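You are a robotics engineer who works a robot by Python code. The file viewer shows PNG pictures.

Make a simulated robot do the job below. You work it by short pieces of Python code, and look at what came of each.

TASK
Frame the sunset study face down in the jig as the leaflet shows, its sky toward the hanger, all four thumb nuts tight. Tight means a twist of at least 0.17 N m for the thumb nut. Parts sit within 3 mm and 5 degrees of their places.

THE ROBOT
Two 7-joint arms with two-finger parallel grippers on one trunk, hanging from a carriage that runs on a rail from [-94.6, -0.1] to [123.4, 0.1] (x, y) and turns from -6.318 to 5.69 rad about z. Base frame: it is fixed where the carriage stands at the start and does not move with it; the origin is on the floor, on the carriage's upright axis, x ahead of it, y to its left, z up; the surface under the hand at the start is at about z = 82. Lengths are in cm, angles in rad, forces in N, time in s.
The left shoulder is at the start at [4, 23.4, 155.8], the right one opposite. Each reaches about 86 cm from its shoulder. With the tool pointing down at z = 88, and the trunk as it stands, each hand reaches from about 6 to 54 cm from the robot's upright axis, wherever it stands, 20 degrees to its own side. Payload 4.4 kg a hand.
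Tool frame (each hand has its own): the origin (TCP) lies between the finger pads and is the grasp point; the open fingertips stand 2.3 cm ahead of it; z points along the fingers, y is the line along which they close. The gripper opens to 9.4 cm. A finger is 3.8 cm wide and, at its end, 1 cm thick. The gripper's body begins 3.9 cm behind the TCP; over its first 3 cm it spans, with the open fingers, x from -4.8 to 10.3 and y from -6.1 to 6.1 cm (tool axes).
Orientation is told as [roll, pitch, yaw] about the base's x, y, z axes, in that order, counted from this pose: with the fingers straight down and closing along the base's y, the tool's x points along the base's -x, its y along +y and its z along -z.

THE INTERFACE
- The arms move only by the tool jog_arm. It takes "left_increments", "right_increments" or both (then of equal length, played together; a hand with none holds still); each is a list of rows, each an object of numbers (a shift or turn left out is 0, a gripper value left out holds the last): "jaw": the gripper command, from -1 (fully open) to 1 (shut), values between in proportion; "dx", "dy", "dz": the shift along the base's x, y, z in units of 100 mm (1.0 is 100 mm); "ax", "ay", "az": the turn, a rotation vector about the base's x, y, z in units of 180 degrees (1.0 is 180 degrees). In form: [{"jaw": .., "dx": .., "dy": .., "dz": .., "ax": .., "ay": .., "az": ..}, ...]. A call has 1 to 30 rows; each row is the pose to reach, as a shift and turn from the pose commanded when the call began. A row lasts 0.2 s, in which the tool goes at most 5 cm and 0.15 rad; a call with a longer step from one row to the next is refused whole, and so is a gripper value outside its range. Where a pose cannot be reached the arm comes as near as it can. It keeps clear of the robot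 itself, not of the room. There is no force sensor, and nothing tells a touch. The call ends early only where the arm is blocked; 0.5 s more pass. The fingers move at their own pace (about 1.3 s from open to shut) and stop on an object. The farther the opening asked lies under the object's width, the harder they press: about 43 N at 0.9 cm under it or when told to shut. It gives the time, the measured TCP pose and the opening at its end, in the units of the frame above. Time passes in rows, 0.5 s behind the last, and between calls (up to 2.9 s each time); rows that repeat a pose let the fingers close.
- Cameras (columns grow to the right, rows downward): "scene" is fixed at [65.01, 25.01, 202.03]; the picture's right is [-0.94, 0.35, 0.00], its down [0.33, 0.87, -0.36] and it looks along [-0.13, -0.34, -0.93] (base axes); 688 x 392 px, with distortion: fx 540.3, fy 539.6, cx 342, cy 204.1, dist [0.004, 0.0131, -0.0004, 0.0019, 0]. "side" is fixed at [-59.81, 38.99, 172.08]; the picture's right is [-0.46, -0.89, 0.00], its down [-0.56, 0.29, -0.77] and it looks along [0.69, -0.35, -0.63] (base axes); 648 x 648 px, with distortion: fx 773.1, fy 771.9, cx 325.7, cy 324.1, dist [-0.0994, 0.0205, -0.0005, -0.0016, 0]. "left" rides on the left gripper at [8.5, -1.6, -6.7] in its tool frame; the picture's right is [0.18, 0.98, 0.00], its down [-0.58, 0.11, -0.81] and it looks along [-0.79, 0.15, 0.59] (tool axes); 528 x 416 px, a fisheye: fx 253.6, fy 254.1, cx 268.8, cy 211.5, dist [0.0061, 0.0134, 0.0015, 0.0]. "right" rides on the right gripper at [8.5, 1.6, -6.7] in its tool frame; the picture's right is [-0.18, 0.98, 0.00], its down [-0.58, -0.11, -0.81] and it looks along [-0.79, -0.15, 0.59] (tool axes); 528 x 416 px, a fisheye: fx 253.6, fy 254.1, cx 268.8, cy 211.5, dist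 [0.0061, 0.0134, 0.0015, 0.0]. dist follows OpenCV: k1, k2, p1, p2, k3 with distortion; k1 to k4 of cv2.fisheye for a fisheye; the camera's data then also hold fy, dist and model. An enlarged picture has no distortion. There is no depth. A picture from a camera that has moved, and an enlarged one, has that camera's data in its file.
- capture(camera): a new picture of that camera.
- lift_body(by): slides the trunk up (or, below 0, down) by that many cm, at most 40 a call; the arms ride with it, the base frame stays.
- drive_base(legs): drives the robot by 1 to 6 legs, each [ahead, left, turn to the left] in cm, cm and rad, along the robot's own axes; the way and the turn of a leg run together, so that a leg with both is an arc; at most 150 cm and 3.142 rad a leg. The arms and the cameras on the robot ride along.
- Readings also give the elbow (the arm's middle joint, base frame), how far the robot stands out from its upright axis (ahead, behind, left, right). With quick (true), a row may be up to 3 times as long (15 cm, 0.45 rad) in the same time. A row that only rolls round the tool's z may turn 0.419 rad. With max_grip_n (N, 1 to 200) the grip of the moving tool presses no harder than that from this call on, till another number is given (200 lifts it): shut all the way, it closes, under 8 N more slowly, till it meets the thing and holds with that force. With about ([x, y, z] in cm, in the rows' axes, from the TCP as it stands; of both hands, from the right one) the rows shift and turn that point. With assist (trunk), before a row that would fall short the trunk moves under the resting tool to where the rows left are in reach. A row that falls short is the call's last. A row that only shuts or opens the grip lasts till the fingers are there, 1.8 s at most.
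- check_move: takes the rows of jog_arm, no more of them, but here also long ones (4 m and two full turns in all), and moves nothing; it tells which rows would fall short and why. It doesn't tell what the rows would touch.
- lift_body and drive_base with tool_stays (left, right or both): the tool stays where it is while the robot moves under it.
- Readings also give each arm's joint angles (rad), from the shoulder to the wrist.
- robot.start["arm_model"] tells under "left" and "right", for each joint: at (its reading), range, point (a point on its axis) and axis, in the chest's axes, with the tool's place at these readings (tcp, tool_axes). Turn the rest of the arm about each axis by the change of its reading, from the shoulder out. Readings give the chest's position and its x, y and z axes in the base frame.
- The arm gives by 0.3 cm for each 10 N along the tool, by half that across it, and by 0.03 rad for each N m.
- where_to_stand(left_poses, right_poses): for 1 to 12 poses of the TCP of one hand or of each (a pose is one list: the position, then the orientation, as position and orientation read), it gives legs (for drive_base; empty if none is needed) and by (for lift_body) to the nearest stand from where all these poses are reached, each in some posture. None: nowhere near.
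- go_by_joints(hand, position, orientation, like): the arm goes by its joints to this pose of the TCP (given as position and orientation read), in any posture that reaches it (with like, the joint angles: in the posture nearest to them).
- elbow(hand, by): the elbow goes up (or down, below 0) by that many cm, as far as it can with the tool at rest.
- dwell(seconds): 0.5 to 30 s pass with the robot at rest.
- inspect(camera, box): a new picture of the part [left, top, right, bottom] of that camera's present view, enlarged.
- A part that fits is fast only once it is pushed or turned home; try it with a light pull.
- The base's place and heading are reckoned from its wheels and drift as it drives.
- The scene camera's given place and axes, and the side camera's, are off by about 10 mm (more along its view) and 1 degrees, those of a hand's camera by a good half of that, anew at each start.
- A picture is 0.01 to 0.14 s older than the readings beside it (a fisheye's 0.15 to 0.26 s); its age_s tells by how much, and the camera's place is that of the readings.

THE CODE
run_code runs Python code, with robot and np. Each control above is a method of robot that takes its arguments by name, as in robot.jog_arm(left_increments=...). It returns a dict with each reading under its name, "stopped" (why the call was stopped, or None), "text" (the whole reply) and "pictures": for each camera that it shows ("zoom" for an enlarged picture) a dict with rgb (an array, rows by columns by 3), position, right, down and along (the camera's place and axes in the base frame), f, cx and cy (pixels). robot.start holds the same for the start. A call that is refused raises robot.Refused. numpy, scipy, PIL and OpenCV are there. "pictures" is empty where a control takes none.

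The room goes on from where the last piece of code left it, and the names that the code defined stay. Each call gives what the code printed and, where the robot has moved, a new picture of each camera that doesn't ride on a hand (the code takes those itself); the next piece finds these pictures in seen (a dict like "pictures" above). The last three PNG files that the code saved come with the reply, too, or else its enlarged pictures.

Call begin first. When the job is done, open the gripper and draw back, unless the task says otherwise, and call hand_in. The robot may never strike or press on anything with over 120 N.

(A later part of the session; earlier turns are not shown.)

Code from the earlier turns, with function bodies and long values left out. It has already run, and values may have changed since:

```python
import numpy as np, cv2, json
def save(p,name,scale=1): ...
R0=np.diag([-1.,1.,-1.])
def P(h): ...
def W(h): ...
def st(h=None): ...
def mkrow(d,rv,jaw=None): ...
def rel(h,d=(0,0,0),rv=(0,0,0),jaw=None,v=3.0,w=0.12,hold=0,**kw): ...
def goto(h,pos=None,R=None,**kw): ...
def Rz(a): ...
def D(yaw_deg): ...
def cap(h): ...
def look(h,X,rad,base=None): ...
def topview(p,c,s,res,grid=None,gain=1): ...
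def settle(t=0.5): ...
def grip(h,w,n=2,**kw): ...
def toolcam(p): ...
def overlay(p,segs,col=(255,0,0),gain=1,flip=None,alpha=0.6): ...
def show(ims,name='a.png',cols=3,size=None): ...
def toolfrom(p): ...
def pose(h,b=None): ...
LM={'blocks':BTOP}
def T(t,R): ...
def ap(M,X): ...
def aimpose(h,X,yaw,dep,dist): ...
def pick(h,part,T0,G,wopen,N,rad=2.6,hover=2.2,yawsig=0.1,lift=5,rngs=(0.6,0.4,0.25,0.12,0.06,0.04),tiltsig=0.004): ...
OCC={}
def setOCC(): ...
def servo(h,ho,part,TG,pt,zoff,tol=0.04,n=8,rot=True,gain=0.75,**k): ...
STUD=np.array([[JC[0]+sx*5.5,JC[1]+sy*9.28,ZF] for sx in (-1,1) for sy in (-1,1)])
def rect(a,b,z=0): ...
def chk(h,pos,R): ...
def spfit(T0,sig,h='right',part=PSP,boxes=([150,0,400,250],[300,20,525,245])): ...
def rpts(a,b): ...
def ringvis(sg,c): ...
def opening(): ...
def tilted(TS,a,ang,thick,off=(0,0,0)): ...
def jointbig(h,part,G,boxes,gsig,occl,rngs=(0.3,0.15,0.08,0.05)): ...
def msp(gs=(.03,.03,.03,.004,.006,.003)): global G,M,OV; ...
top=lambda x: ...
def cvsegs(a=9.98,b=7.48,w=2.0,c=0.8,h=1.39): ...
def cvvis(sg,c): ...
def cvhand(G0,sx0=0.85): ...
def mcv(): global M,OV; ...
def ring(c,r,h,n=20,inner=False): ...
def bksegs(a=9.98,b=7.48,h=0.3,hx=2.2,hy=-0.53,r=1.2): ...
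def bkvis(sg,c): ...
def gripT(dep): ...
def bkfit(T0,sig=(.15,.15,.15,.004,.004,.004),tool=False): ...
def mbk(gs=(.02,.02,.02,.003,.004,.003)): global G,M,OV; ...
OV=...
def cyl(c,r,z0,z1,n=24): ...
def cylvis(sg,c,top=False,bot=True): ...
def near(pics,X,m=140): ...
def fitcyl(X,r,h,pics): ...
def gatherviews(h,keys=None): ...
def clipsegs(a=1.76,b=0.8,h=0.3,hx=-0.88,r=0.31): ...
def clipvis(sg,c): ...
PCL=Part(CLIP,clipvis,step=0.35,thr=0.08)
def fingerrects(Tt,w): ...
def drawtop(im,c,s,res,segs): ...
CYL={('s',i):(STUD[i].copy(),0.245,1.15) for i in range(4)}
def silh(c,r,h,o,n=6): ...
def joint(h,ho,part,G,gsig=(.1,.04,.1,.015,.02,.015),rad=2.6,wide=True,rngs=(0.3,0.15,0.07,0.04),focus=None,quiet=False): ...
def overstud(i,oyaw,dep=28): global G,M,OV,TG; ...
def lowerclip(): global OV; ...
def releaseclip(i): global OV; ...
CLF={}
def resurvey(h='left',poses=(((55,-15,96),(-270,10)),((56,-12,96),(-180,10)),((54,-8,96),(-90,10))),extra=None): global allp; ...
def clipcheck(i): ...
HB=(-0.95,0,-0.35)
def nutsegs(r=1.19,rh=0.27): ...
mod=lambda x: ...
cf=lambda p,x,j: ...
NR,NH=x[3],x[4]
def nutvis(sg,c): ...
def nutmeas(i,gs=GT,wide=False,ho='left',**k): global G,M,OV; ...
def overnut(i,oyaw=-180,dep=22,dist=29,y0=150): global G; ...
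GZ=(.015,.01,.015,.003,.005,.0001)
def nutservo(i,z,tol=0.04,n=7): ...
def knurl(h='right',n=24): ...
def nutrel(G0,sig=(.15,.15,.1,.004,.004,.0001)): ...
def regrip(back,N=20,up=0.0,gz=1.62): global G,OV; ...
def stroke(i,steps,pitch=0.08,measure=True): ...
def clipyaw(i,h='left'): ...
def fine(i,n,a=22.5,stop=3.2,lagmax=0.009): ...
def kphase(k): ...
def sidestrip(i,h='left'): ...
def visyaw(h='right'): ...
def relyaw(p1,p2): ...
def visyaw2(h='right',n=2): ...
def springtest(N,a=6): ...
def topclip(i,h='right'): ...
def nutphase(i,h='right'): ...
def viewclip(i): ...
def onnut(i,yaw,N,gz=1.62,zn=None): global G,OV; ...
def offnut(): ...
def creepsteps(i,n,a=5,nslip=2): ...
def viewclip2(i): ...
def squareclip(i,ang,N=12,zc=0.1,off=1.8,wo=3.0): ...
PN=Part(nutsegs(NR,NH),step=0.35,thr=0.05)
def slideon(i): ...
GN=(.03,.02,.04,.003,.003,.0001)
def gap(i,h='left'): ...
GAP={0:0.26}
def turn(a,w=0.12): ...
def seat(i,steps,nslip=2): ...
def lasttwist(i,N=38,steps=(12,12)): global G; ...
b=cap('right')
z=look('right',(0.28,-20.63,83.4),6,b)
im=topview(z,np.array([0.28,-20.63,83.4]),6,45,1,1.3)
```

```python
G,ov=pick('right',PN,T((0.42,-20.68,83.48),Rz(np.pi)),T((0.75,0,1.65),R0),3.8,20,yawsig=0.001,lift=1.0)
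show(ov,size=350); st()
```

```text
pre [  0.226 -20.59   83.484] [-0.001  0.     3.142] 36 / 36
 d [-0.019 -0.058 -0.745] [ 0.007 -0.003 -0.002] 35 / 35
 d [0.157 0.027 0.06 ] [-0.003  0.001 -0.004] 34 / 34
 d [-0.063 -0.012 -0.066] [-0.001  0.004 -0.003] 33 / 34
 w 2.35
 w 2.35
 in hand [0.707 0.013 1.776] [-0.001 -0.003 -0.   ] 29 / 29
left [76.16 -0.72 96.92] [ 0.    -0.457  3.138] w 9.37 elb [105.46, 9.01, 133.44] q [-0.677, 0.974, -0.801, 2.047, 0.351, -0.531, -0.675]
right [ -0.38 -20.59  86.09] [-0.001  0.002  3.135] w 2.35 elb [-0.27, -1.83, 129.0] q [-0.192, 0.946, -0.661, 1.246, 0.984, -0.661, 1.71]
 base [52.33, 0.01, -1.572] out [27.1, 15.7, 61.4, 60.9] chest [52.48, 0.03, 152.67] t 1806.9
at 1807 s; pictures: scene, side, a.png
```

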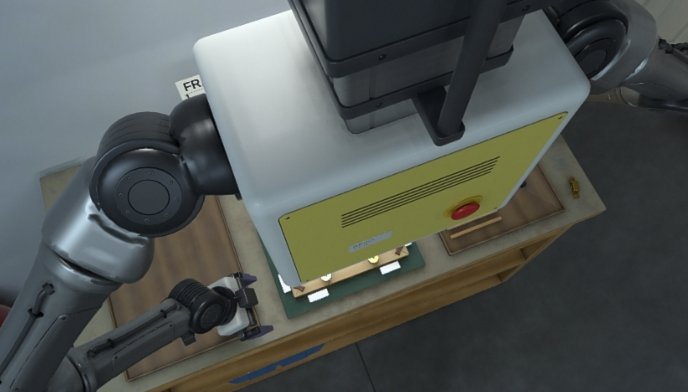

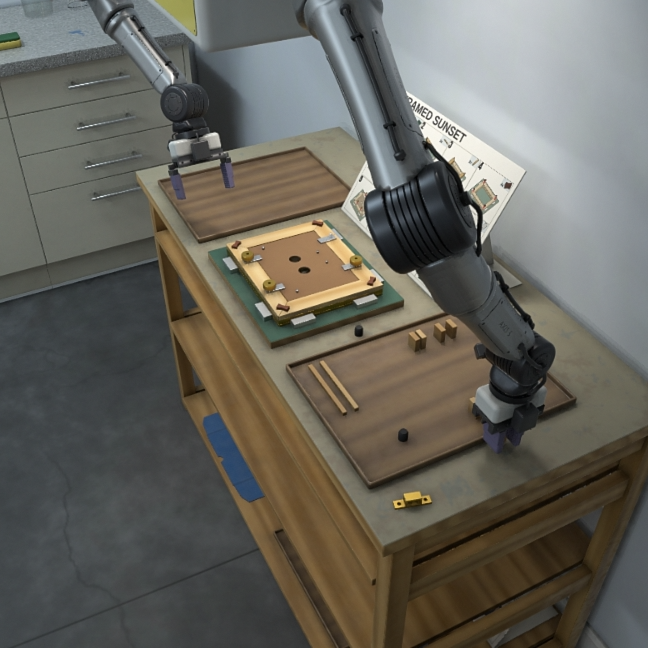

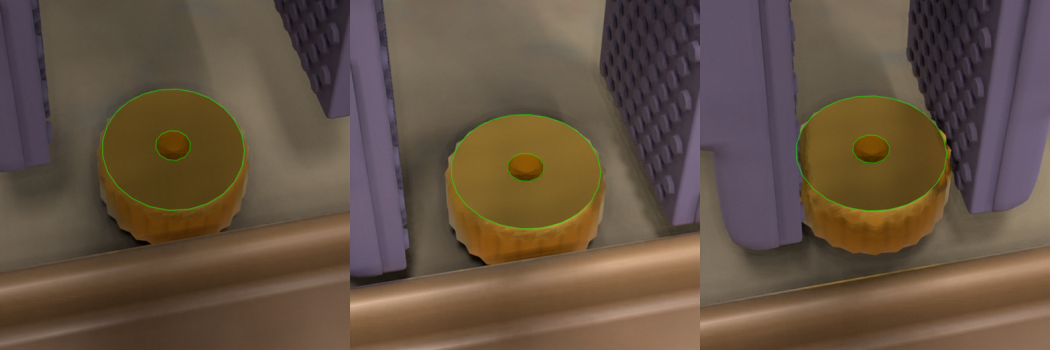

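```python
rel('right',(-2.0,0,0),v=1,hold=1)
rel('right',(0,0,83.48+G[2,3]-0.03-P('right')[2]),v=0.3,hold=2); print(P('right'))
c=ap(T(*pose('right'))@G,(0,0,0)); print(c)
grip('right',3.8,n=3); settle(); rel('right',(0,0,2),v=1,hold=1)
G,ov=pick('right',PN,T((c[0],c[1],83.48),Rz(np.pi)),T((0,0,1.68),R0),3.8,20,yawsig=0.001,lift=9)
show(ov,size=350); st()
```

```text
[ -2.42 -20.58  85.29]
[ -1.618 -20.604  83.544]
 pre [ -1.481 -20.643  83.451] [ 0.002 -0.001 -3.142] 36 / 36
 d [-0.056  0.084 -0.779] [-0.001  0.001 -0.002] 36 / 36
 d [0.049 0.058 0.052] [-0.001 -0.002 -0.002] 36 / 36
 w 2.37
 w 2.37
 in hand [0.047 0.029 1.582] [ 0.002  0.004 -0.   ] 30 / 30
left [76.16 -0.72 96.92] [ 0.    -0.457  3.138] w 9.37 elb [105.46, 9.01, 133.44] q [-0.679, 0.976, -0.799, 2.049, 0.349, -0.532, -0.674]
right [ -1.41 -20.61  94.26] [ 0.001  0.003 -3.14 ] w 2.37 elb [-4.68, -1.19, 136.64] q [-0.326, 1.175, -0.604, 1.545, 1.0, -0.693, 1.88]
 base [52.33, 0.01, -1.572] out [27.1, 15.7, 61.5, 64.5] chest [52.44, 0.02, 152.66] t 1820.1
at 1820 s; pictures: scene, side, a.png
```

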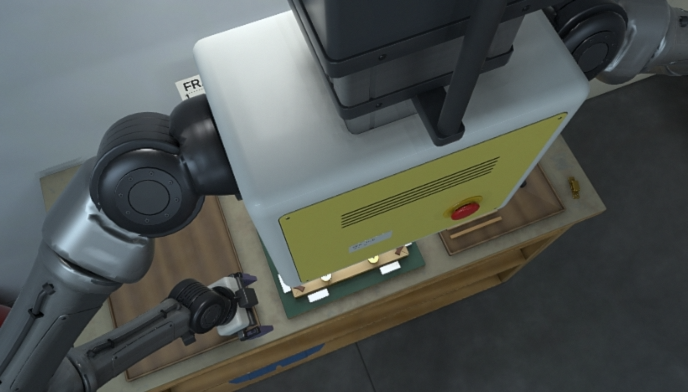

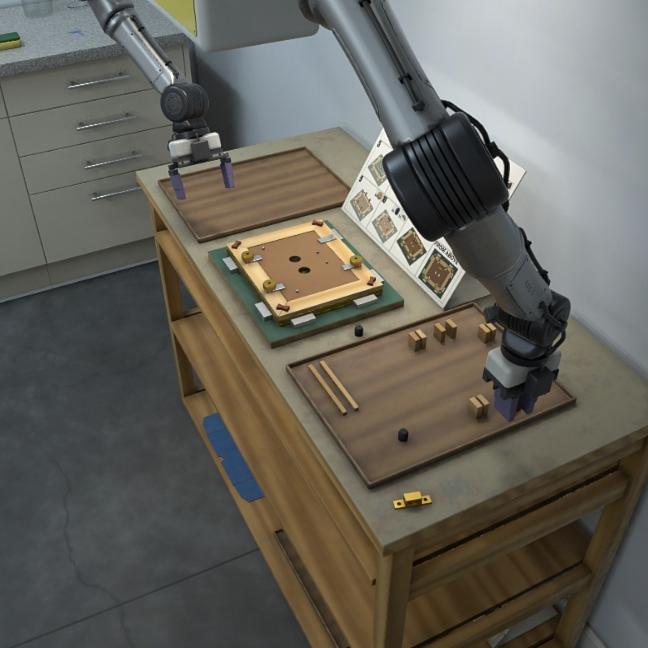

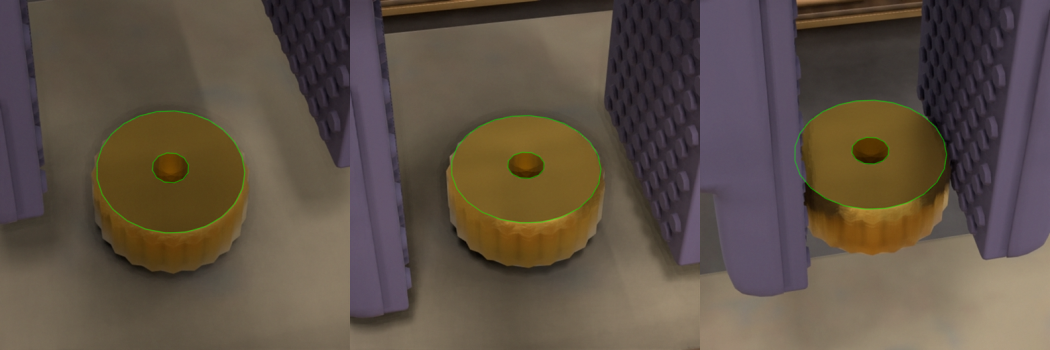

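```python
print({k:np.shape(v) for k,v in LM.items()}, OCC.keys() if hasattr(OCC,'keys') else len(OCC), list(CYL))
goto('right',(25,-17,97),D(-100)); goto('right',(45,-17,97),D(-30)); goto('right',(57,-20,96),D(0))
print(robot.check_move(right_increments=[mkrow(np.r_[STUD[2][:2],90]-P('right'),(0,0,np.radians(a)),None) for a in (0,45,90,0,-90,-170)])['text'])
o=overnut(2,y0=90)
e=nutservo(2,1.28,tol=0.05,n=6)
show(o[-2:]+OV[-2:],size=330); st()
```

```text
{'blocks': (24, 2, 3), 'far': (12, 2, 3), 'near': (12, 2, 3), 'mx': (12, 2, 3), 'px': (12, 2, 3), 'clip0': (4, 2, 3), 'clip1': (4, 2, 3), 'clip2': (4, 2, 3), 'clip3': (4, 2, 3)} dict_keys(['far', 'near', 'mx', 'px', 'k0', 'k2', 'k3', 'k4', 'c0', 'c2', 'c1', 'c3']) [('s', 0), ('s', 1), ('s', 2), ('s', 3)]
every row is in reach
obs [ 76.102 -19.193  96.968]
  e [ 0.027 -0.163  1.587] tilt [ 0.004 -0.003] G [0.021 0.018 1.618] yaw 0 q7 -0.07 w 2.37 392 / 578
  e [-0.005 -0.249  1.736] tilt [ 0.003 -0.002] G [0.018 0.014 1.622] yaw 90 q7 -1.31 w 2.37 346 / 517
  e [ 0.027 -0.231  1.691] tilt [ 0.002 -0.002] G [0.016 0.013 1.62 ] yaw 90 q7 -1.31 w 2.37 85 / 106
  e [-0.124 -0.013  1.58 ] tilt [ 0.003 -0.001] G [0.017 0.017 1.617] yaw 90 q7 -1.31 w 2.37 78 / 100
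  e [-0.032  0.041  1.295] tilt [ 0.002 -0.   ] G [0.021 0.015 1.613] yaw 90 q7 -1.32 w 2.37 80 / 97
left [ 76.09 -19.24  96.87] [ 0.    -0.459  3.14 ] w 9.37 elb [104.78, -1.67, 128.84] q [-0.175, 0.946, -0.869, 1.955, 0.834, -0.763, -0.878]
right [ 59.88 -21.49  90.96] [-0.001 -0.004  1.573] w 2.37 elb [31.68, -27.09, 123.26] q [0.695, 0.0, -2.039, 1.398, 0.684, -1.14, -1.319]
 base [52.33, 0.01, -1.572] out [34.9, 9.4, 60.7, 30.2] chest [52.44, 0.1, 152.69] t 1835.7
at 1836 s; pictures: scene, side, a.png
```

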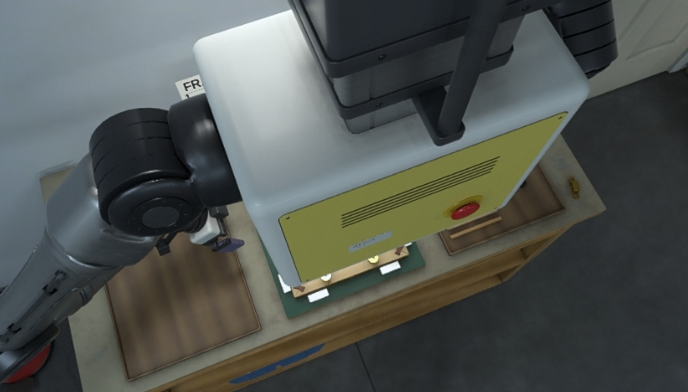

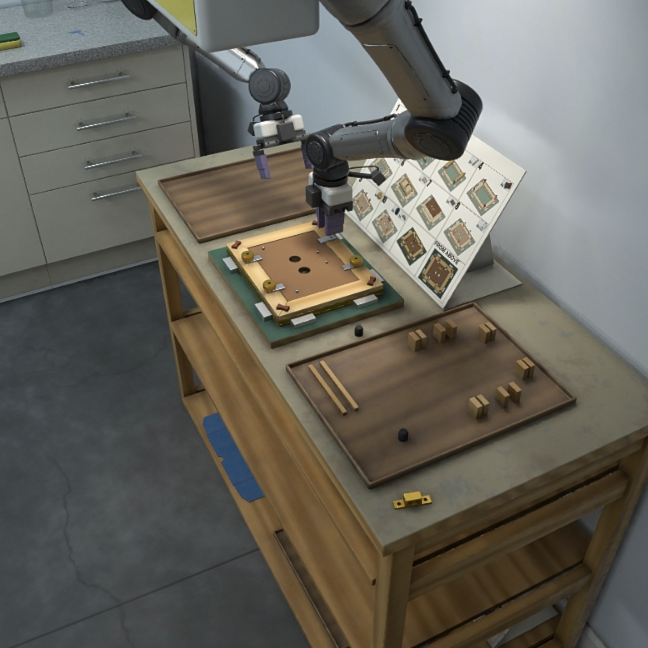

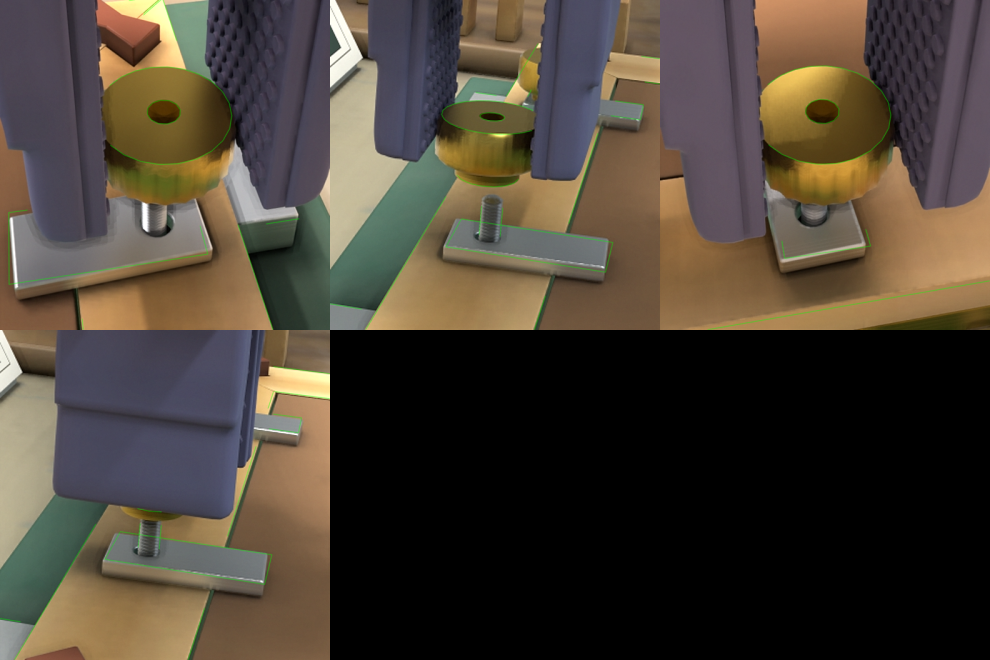

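```python
for i in range(4):
    print(i,LM['clip%d'%i][:,0].mean(0),ap(CLF[i],PCL.segs[:4])[:,0].mean(0)); LM['clip%d'%i]=ap(CLF[i],PCL.segs[:4])
e,_=nutmeas(2,GZ,True)
show(OV[-2:],size=528)
```

```text
0 [ 48.844 -20.645  86.802] [ 48.903 -20.649  86.809]
1 [48.798 -4.153 86.813] [48.824 -4.1   86.821]
2 [ 59.795 -20.638  86.815] [ 59.799 -20.723  86.772]
3 [59.787 -4.042 86.82 ] [59.781 -4.11  86.819]
  e [0.092 0.041 1.187] tilt [ 0.001 -0.001] G [0.02  0.013 1.62 ] yaw 90 q7 -1.32 w 2.37 315 / 450
at 1836 s; pictures: a.png
```

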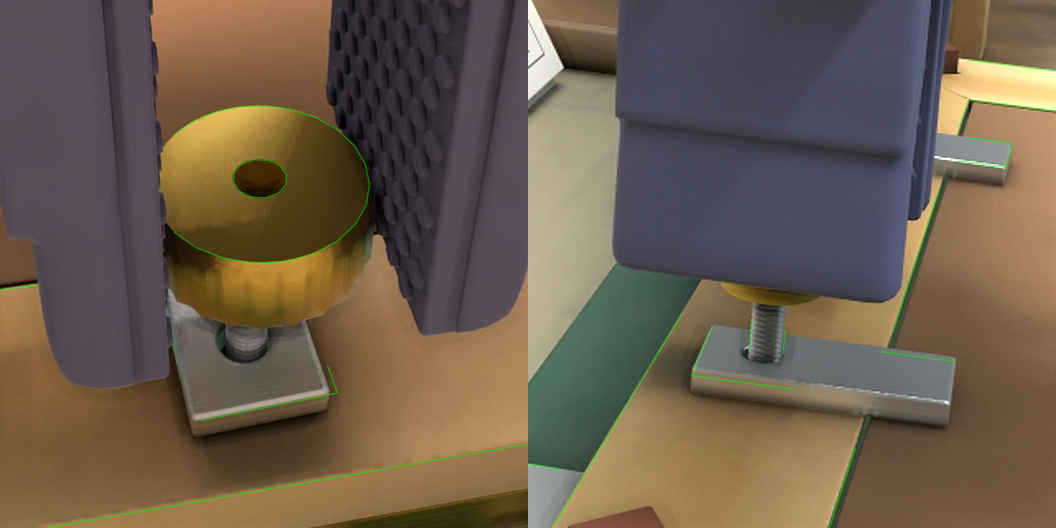

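```python
def axview(i,gapz):
    b=cap('right'); tc,Rc=toolfrom(b); z=toolcam(look('right',ap(T(tc,Rc)@G,(0,0,-1.8)),1.6,b))
    segs=np.concatenate([ring((0,0),0.25,0,16)[:16]*[1,1,0]+[0,0,-1.4-gapz],ring((0,0),NR,0,24)[:24]*[1,1,0],[[[0.25,0,-1.4],[0.25,0,-1.4-gapz]],[[0,0.25,-1.4],[0,0.25,-1.4-gapz]],[[0,-0.25,-1.4],[0,-0.25,-1.4-gapz]]]])
    return overlay(z,ap(G,segs),col=(0,255,0),gain=1.4)
show([axview(2,1.22)],size=528)
```

```text
at 1836 s; pictures: a.png
```

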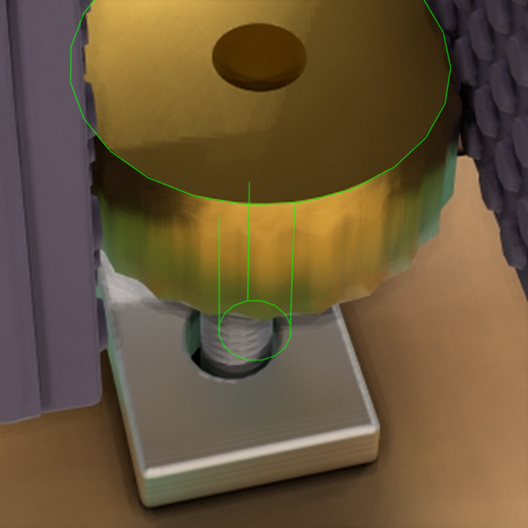

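```python
rel('right',(-0.11,0,0),v=0.25,hold=2); a1=axview(2,1.22); e,_=nutmeas(2,GZ)
show([a1,OV[-1]],size=400)
```

```text
e [ 0.035 -0.022  1.16 ] tilt [ 0.001 -0.001] G [0.018 0.016 1.617] yaw 90 q7 -1.32 w 2.37 68 / 81
at 1836 s; pictures: scene, side, a.png
```

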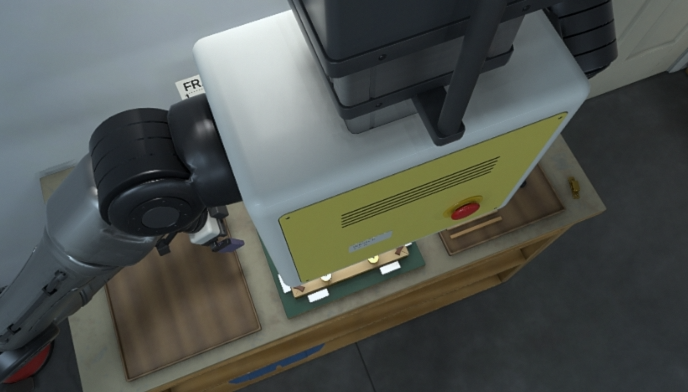

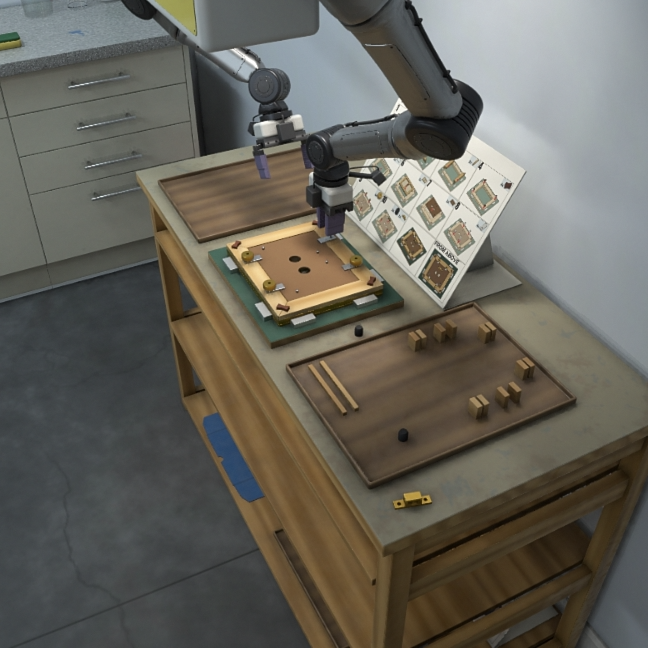

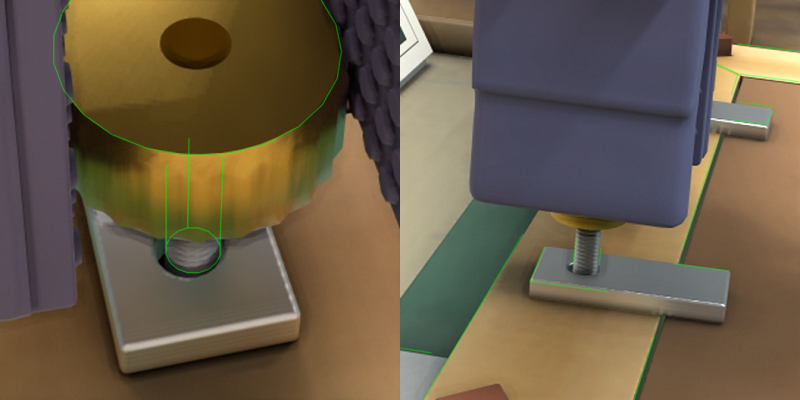

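```python
rel('right',(0,0,-0.45),v=0.25,hold=2); e,_=nutmeas(2,GZ)
rel('right',(-0.4*e[0],-0.4*e[1],0.32-e[2]-0.1),v=0.25,hold=2); e,_=nutmeas(2,GN)
G,_,o=nutrel(G,(.1,.05,.15,.004,.004,.0001)); print(G[:3,3])
GAP[2]=0.3; ovs=[OV[-1]]
if e[2]<0.42:
    turn(90); G,_,o=nutrel(G,(.1,.05,.15,.004,.004,.0001)); print(G[:3,3],W('right')); ovs.append(gap(2))
    turn(170); G,_,o=nutrel(G,(.1,.05,.15,.004,.004,.0001)); print(G[:3,3],W('right')); ovs.append(gap(2))
show(ovs,size=350); st()
```

```text
e [-0.154  0.014  0.706] tilt [0.001 0.001] G [0.018 0.015 1.616] yaw 90 q7 -1.33 w 2.37 56 / 67
  e [-0.029 -0.023  0.314] tilt [0.001 0.001] G [0.018 0.014 1.611] yaw 90 q7 -1.33 w 2.37 54 / 59
[0.016 0.012 1.619]
[0.007 0.012 1.622] 2.38
   gap 0.205 clip 1.7 [-0.023 -0.065  0.036 -0.    -0.033] 58 / 59
[-0.001  0.009  1.595] 2.38
   gap 0.162 clip 2.4 [-0.01   0.025  0.024 -0.    -0.032] 63 / 63
left [ 76.06 -19.27  96.84] [ 0.    -0.459  3.14 ] w 9.37 elb [104.78, -1.67, 128.84] q [-0.175, 0.944, -0.869, 1.953, 0.836, -0.763, -0.878]
right [ 59.85 -21.58  90.02] [ 0.003 -0.007 -2.965] w 2.38 elb [36.87, -0.57, 116.31] q [-0.161, -0.159, -0.768, 1.358, -0.239, -1.358, 2.201]
 base [52.33, 0.01, -1.572] out [27.1, 9.4, 60.7, 30.0] chest [52.31, 0.05, 152.64] t 1847.1
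at 1847 s; pictures: scene, side, a.png
```

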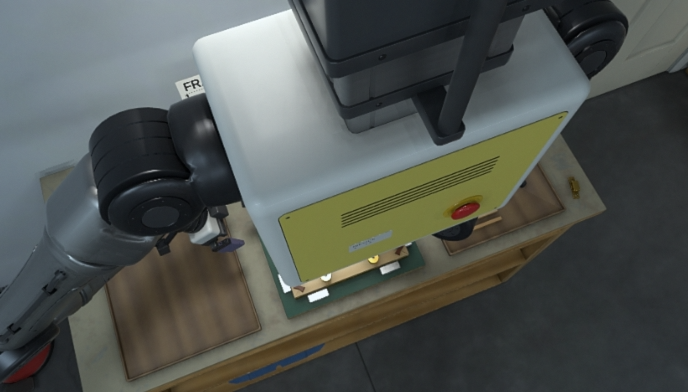

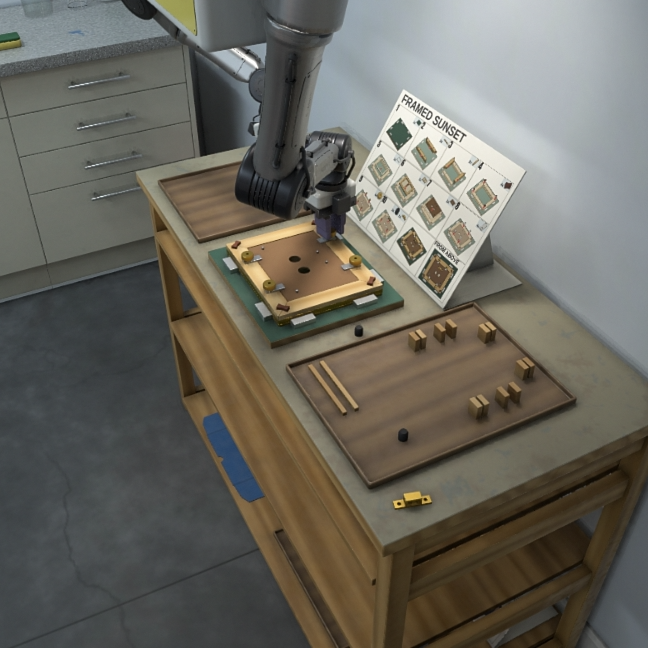

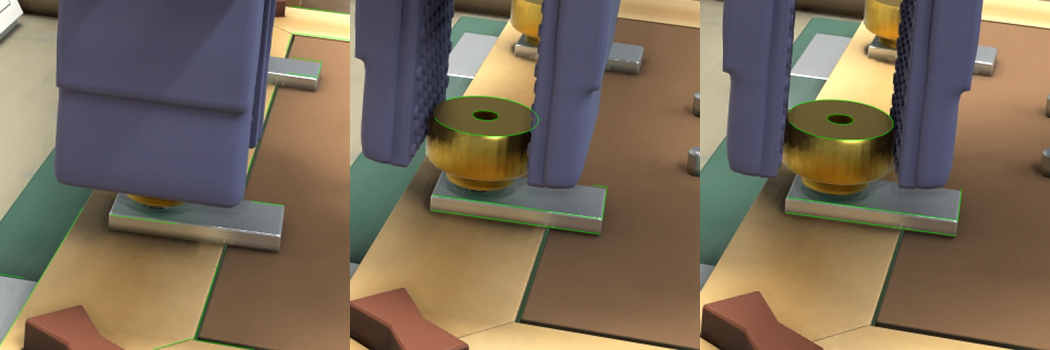

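```python
ovs=[]
for s in range(3):
    regrip(260,20)
    turn(90); print(W('right'),kphase(knurl())); turn(170); print(W('right'),kphase(knurl())); ovs.append(gap(2))
show(ovs,size=350); st()
```

```text
regrip [0.043 0.006 0.017] G [0.051 0.01  1.638] w 2.4 elbow [32.54, -26.85, 123.19]
2.4 (np.float64(1.940544301508108), np.float64(1.416444218885737))
2.4 (np.float64(1.8489638535186892), np.float64(1.4182617707649872))
   gap 0.102 clip 2.6 [-0.015  0.088  0.045 -0.    -0.029] 62 / 62
 regrip [-0.006 -0.04   0.011] G [-0.004  0.011  1.643] w 2.33 elbow [32.15, -27.0, 123.24]
2.33 (np.float64(2.884839429622283), np.float64(1.46937040376218))
2.33 (np.float64(2.06432855273128), np.float64(1.5924796884107817))
   gap 0.073 clip 0.1 [-0.004  0.102  0.075  0.     0.001] 60 / 61
 regrip [-0.042 -0.023  0.002] G [-0.026  0.008  1.634] w 2.34 elbow [32.26, -26.94, 123.29]
2.34 (np.float64(7.437642572628565), np.float64(1.449139762069435))
2.34 (np.float64(-7.366245999623602), np.float64(1.4664043651654304))
   gap -0.004 clip 2.2 [-0.016  0.078  0.042  0.    -0.026] 64 / 65
left [ 76.25 -19.28  96.95] [ 0.    -0.459  3.14 ] w 9.37 elb [104.78, -1.67, 128.84] q [-0.175, 0.946, -0.869, 1.955, 0.834, -0.763, -0.876]
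right [ 59.84 -21.42  89.83] [-0.001 -0.006 -2.968] w 2.34 elb [36.67, -0.43, 116.03] q [-0.161, -0.159, -0.768, 1.354, -0.237, -1.36, 2.204]
 base [52.33, 0.01, -1.572] out [27.1, 9.4, 60.7, 30.0] chest [52.48, -0.02, 152.61] t 1910.6
at 1911 s; pictures: scene, side, a.png
```

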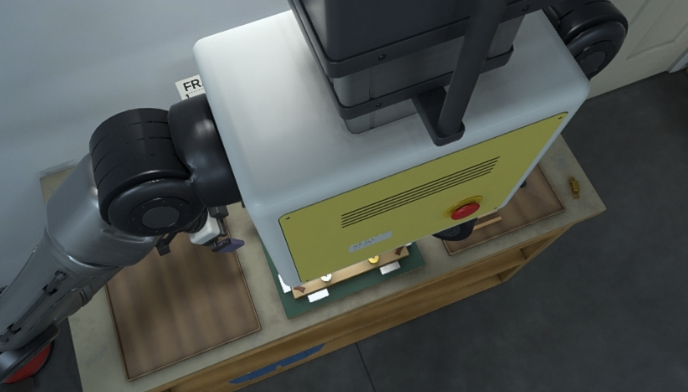

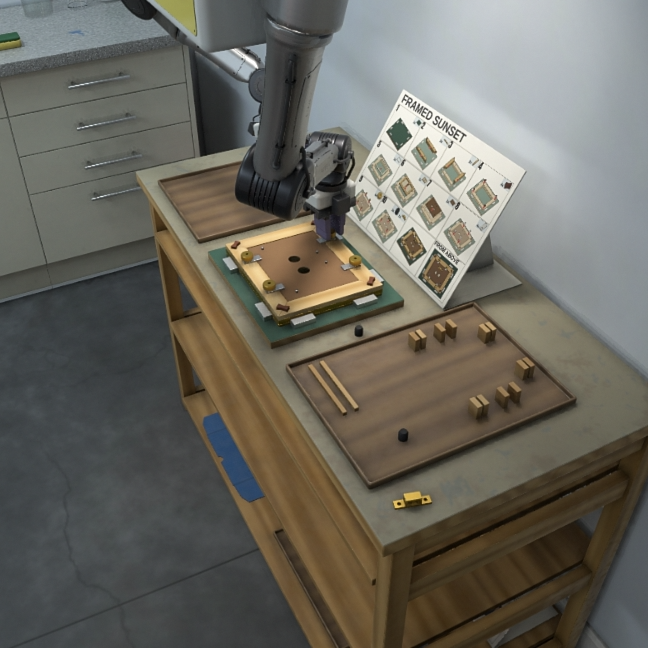

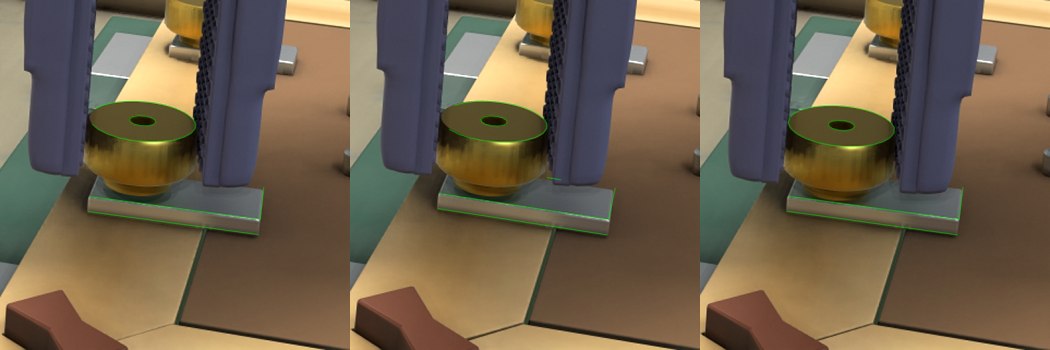

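```python
regrip(260,25)
hit=seat(2,[90,60,55,55])
if not hit:
    regrip(260,25)
    hit=seat(2,[60,50,20,20,20,20,20])
```

```text
regrip [ 0.048  0.02  -0.025] G [0.049 0.014 1.586] w 2.39 elbow [32.42, -26.76, 123.08]
start -2.7 amp 1.5 2.39 clip 2.6
 tot 90 slip -0.2 amp 1.5 clip 2.2 (28) w 2.39 yaw 0
 tot 150 slip -0.3 amp 1.6 clip 2.2 (26) w 2.39 yaw -60
 tot 205 slip -0.6 amp 1.5 clip 2.0 (27) w 2.39 yaw -115
 tot 260 slip 0.2 amp 1.4 clip 1.9 (33) w 2.39 yaw -170
 regrip [0.034 0.031 0.012] G [0.041 0.011 1.63 ] w 2.32 elbow [32.44, -27.11, 123.39]
start 1.5 amp 1.5 2.32 clip 2.7
 tot 60 slip -0.1 amp 1.4 clip 1.9 (32) w 2.32 yaw 30
 tot 110 slip -0.2 amp 1.5 clip 1.4 (32) w 2.32 yaw -20
 tot 130 slip -0.5 amp 1.6 clip 1.5 (25) w 2.32 yaw -40
 tot 150 slip -1.3 amp 1.6 clip 1.3 (23) w 2.33 yaw -60
 tot 170 slip -0.7 amp 1.6 clip 0.6 (26) w 2.33 yaw -80
 tot 190 slip -1.2 amp 1.4 clip -0.4 (20) w 2.35 yaw -100
 tot 210 slip 1.8 amp 1.4 clip -1.7 (32) w 2.39 yaw -120
at 1958 s; pictures: scene, side, b.png, a.png
```

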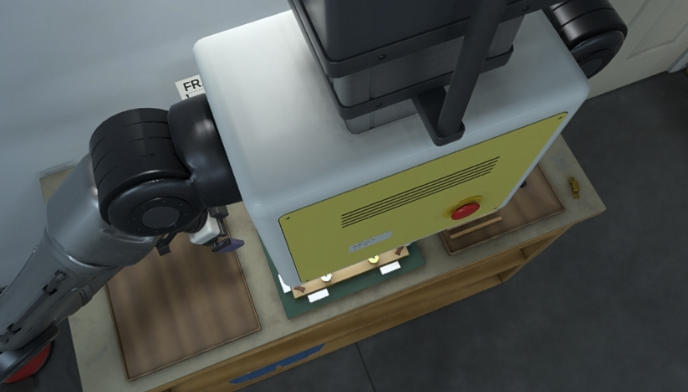

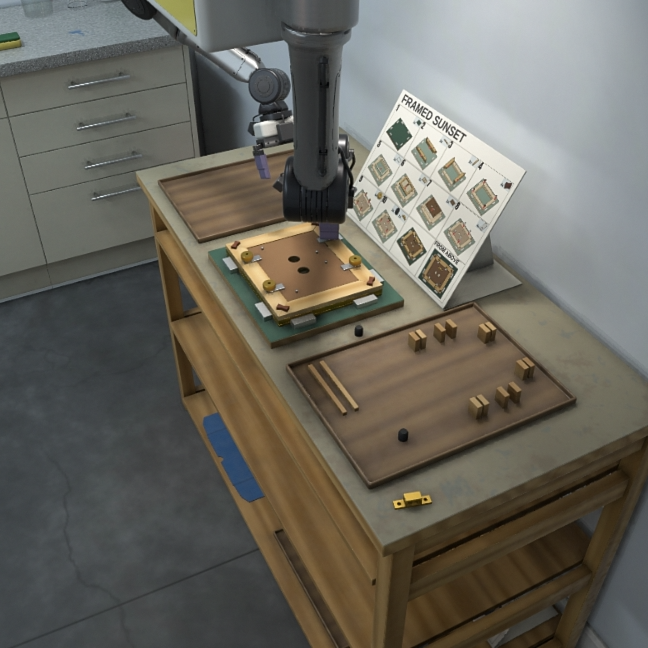

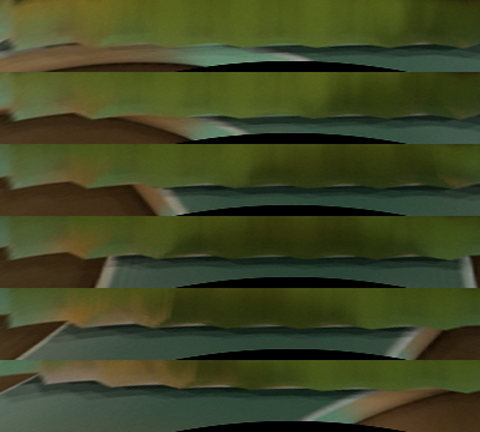

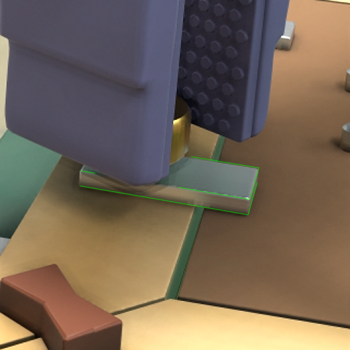

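```python
lasttwist(2,40,(8,8,8))
offnut()
a,im,k=viewclip(2); show([im])
```

```text
G [-0.049  0.037  1.539]
 turn 8 slip -5.1 amp 1.5 clip -1.9 (32) w 2.34
 turn 8 slip 6.9 amp 1.7 clip -1.7 (26) w 2.29
 turn 8 slip -4.9 amp 1.4 clip -1.9 (27) w 2.29
clip 2 yaw -2.14 hole [-0.063 -0.018  0.014] 15 / 15
  nut 2 phase 2.2 amp 1.9
at 1969 s; pictures: scene, side, b.png, a.png
```

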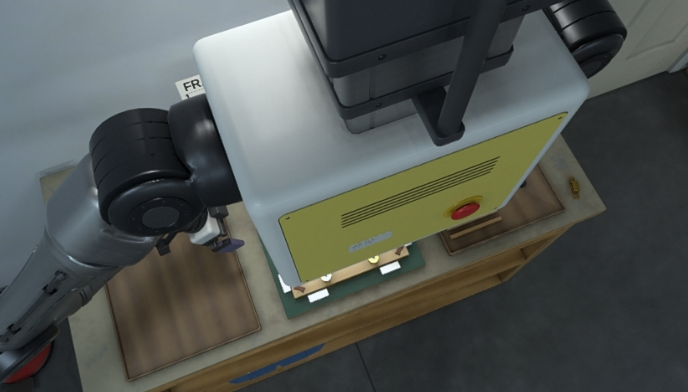

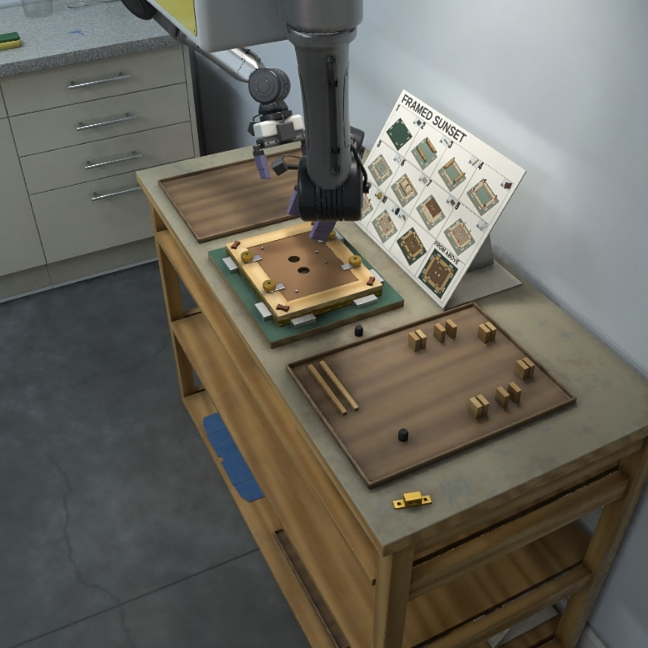

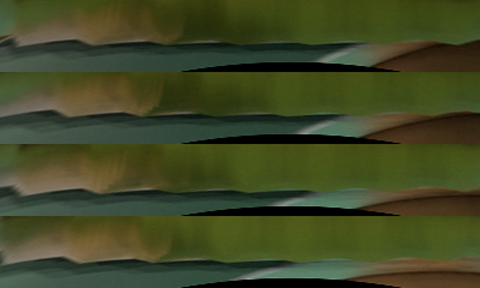

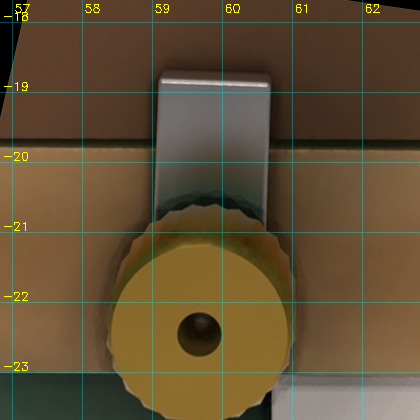

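```python
goto('right',(52,-10,95),D(-100))
to,R=aimpose('left',STUD[1]+[0,0,1.8],-180,22,29); goto('left',(76,-4,98)); goto('right',(STUD[1][0],STUD[1][1]-1,94),D(-120)); goto('left',to,R); settle()
onnut(1,-120,42)
GAP[1]=0.0
k=knurl(); print(kphase(k),clipyaw(1)[:2])
for a in (20,40,60,90):
    rel('right',(0,0,0.08*a/360),(0,0,np.radians(a)),w=0.1,hold=2); print(a,kphase(knurl()),clipyaw(1)[:2],W('right'))
    if a==60: ov=gap(1)
show([ov],size=350)
```

```text
on nut [ 0.043 -0.031 -0.019] G [0.039 0.028 1.605] w 2.29
(np.float64(-4.357100150765869), np.float64(1.482963200569934)) (np.float64(-1.6118401294698979), 22)
20 (np.float64(-5.576391601774892), np.float64(1.4472423281853286)) (np.float64(-2.0250545435332445), 16) 2.29
40 (np.float64(-5.745560637412793), np.float64(1.3919606550166932)) (np.float64(-2.068395939414522), 23) 2.32
60 (np.float64(-5.993115173221947), np.float64(1.4977028065314473)) (np.float64(0.7869895300171271), 18) 2.27
   gap 0.067 clip 0.7 [-0.047  0.128 -0.048 -0.002  0.044] 47 / 50
90 (np.float64(-6.153101696472384), np.float64(1.4926230464269248)) (np.float64(-0.4660712863686526), 25) 2.27
at 1990 s; pictures: scene, side, a.png
```

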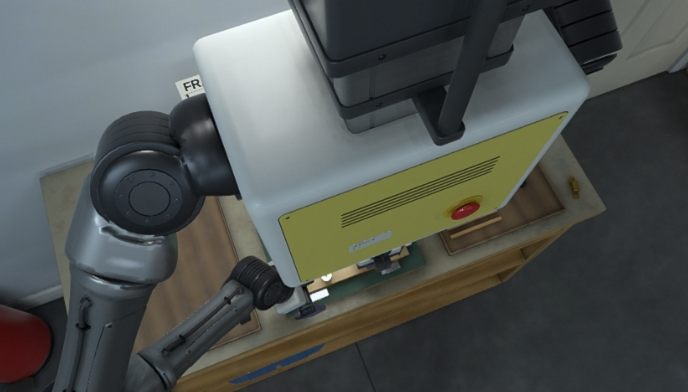

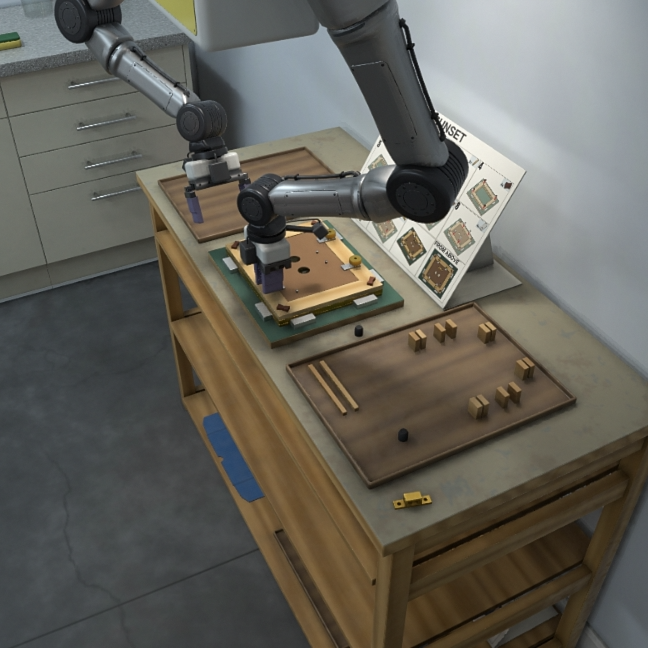

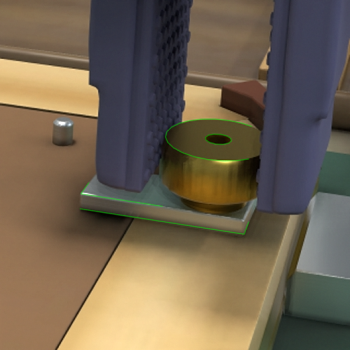

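```python
offnut()
a,im0,k=viewclip(1)
STUD[1][:2]=ap(CLF[1],HB)[:2]
zz=squareclip(1,3.0,14,zc=0.08,off=3.35,wo=2.7)
a,im1,k=viewclip(1)
show([im0]+zz+[im1],size=350)
```

```text
clip 1 yaw -1.45 hole [-0.043 -0.053  0.058] 15 / 15
  nut 1 phase 2.5 amp 0.2
    [-0.062  0.167 -1.406] 2.21
    [-0.005  0.058 -0.664] 0.62
    [0.008 0.07  0.025] 0.02
    [-0.001  0.066 -0.008] 0.03
 w 1.52
 at [-0.009 -0.025 -0.008] [-0.001 -0.001 -0.006]
clip 1 yaw 2.39 hole [ 0.028 -0.007  0.062] 15 / 15
  nut 1 phase 4.1 amp 0.8
at 2015 s; pictures: scene, side, a.png
```

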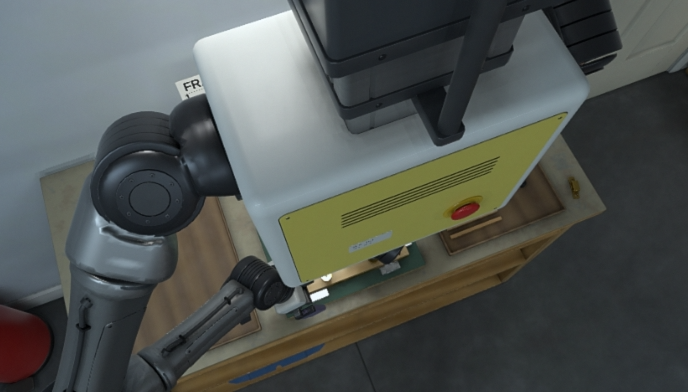

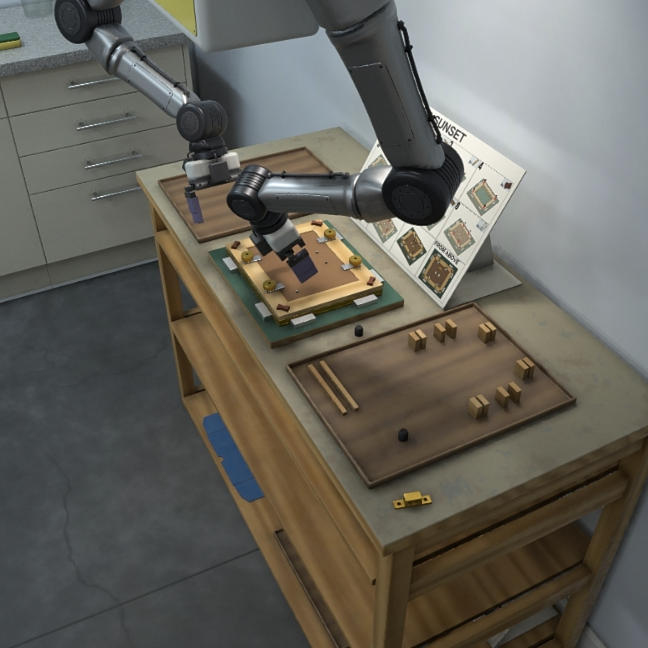

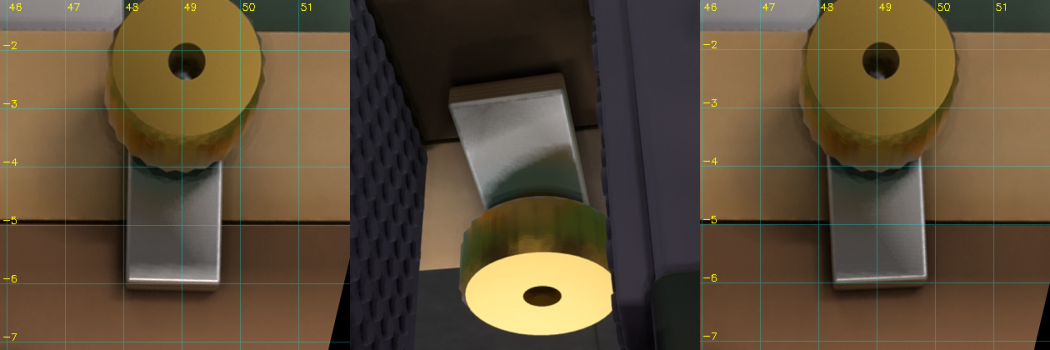

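```python
goto('right',(STUD[1][0],STUD[1][1]-1,94),D(120))
onnut(1,135,28)
k=knurl(); p0,_=kphase(k); w0=W('right'); tot=0
for a in (165,20,20,15,15):
    turn(a,0.12); tot+=a; p,am=kphase(knurl()); sl=(p-p0+7.5)%15-7.5; p0=p; c=clipyaw(1)
    print(tot,'slip %.1f amp %.1f clip %.1f (%d) w %.2f'%(sl,am,c[0],c[1],W('right')))
    if tot>170 and (abs(sl)>3 or W('right')>w0+0.03): break
    w0=W('right')
lasttwist(1,40,(8,8,8))
offnut()
goto('right',(STUD[1][0],STUD[1][1]-3,94),D(0))
a,im,k=viewclip(1); show([im])
```

```text
on nut [ 0.029  0.039 -0.048] G [0.021 0.005 1.557] w 2.37
165 slip 0.5 amp 1.6 clip 2.5 (17) w 2.36
185 slip 0.1 amp 1.4 clip 1.2 (21) w 2.36
205 slip -0.3 amp 1.4 clip 0.9 (23) w 2.36
220 slip -1.5 amp 1.5 clip 0.7 (19) w 2.36
235 slip 1.3 amp 1.3 clip 1.7 (17) w 2.37
G [0.001 0.017 1.565]
 turn 8 slip 6.7 amp 1.4 clip 1.7 (21) w 2.29
 turn 8 slip -4.2 amp 1.4 clip 2.7 (22) w 2.28
 turn 8 slip -0.1 amp 1.3 clip 0.5 (25) w 2.28
clip 1 yaw -0.48 hole [-0.105  0.002  0.062] 15 / 15
  nut 1 phase -0.5 amp 0.1
at 2053 s; pictures: scene, side, b.png, a.png
```

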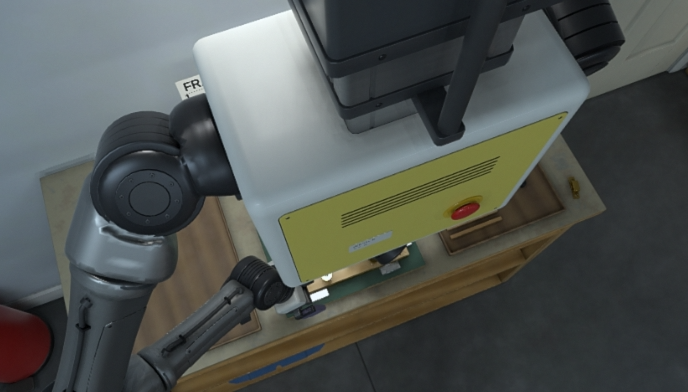

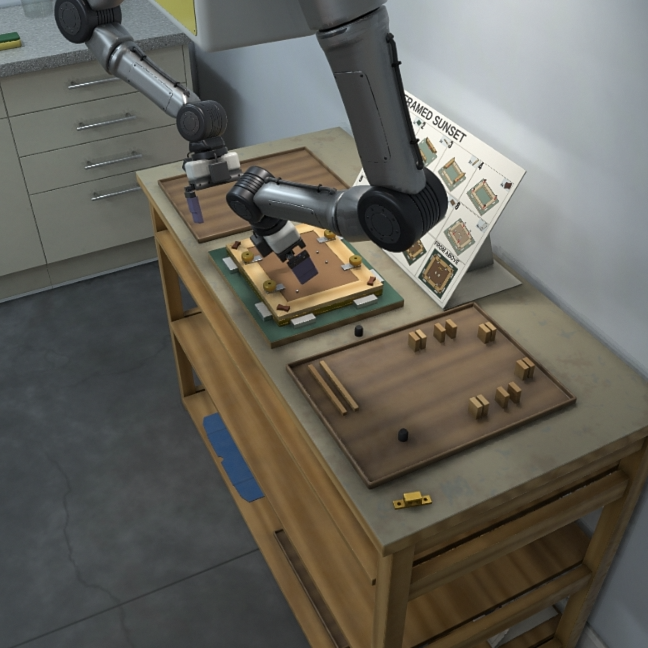

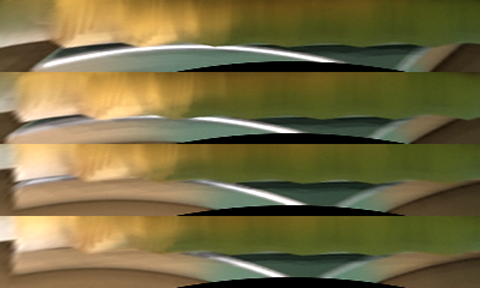

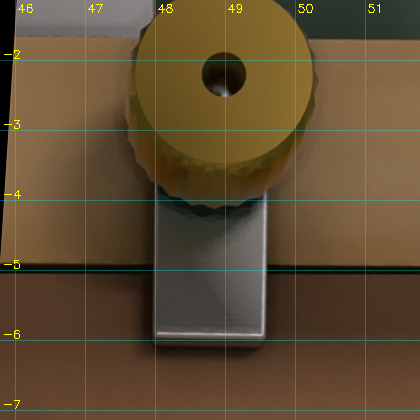

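```python
from PIL import Image
im=np.array(Image.open('/workdir/runs/start0/leaflet.png').convert('RGB')); print(im.shape)
save(im,'a.png',1)
```

```text
(1700, 2400, 3)
at 2053 s; pictures: none, as the robot has not moved
```

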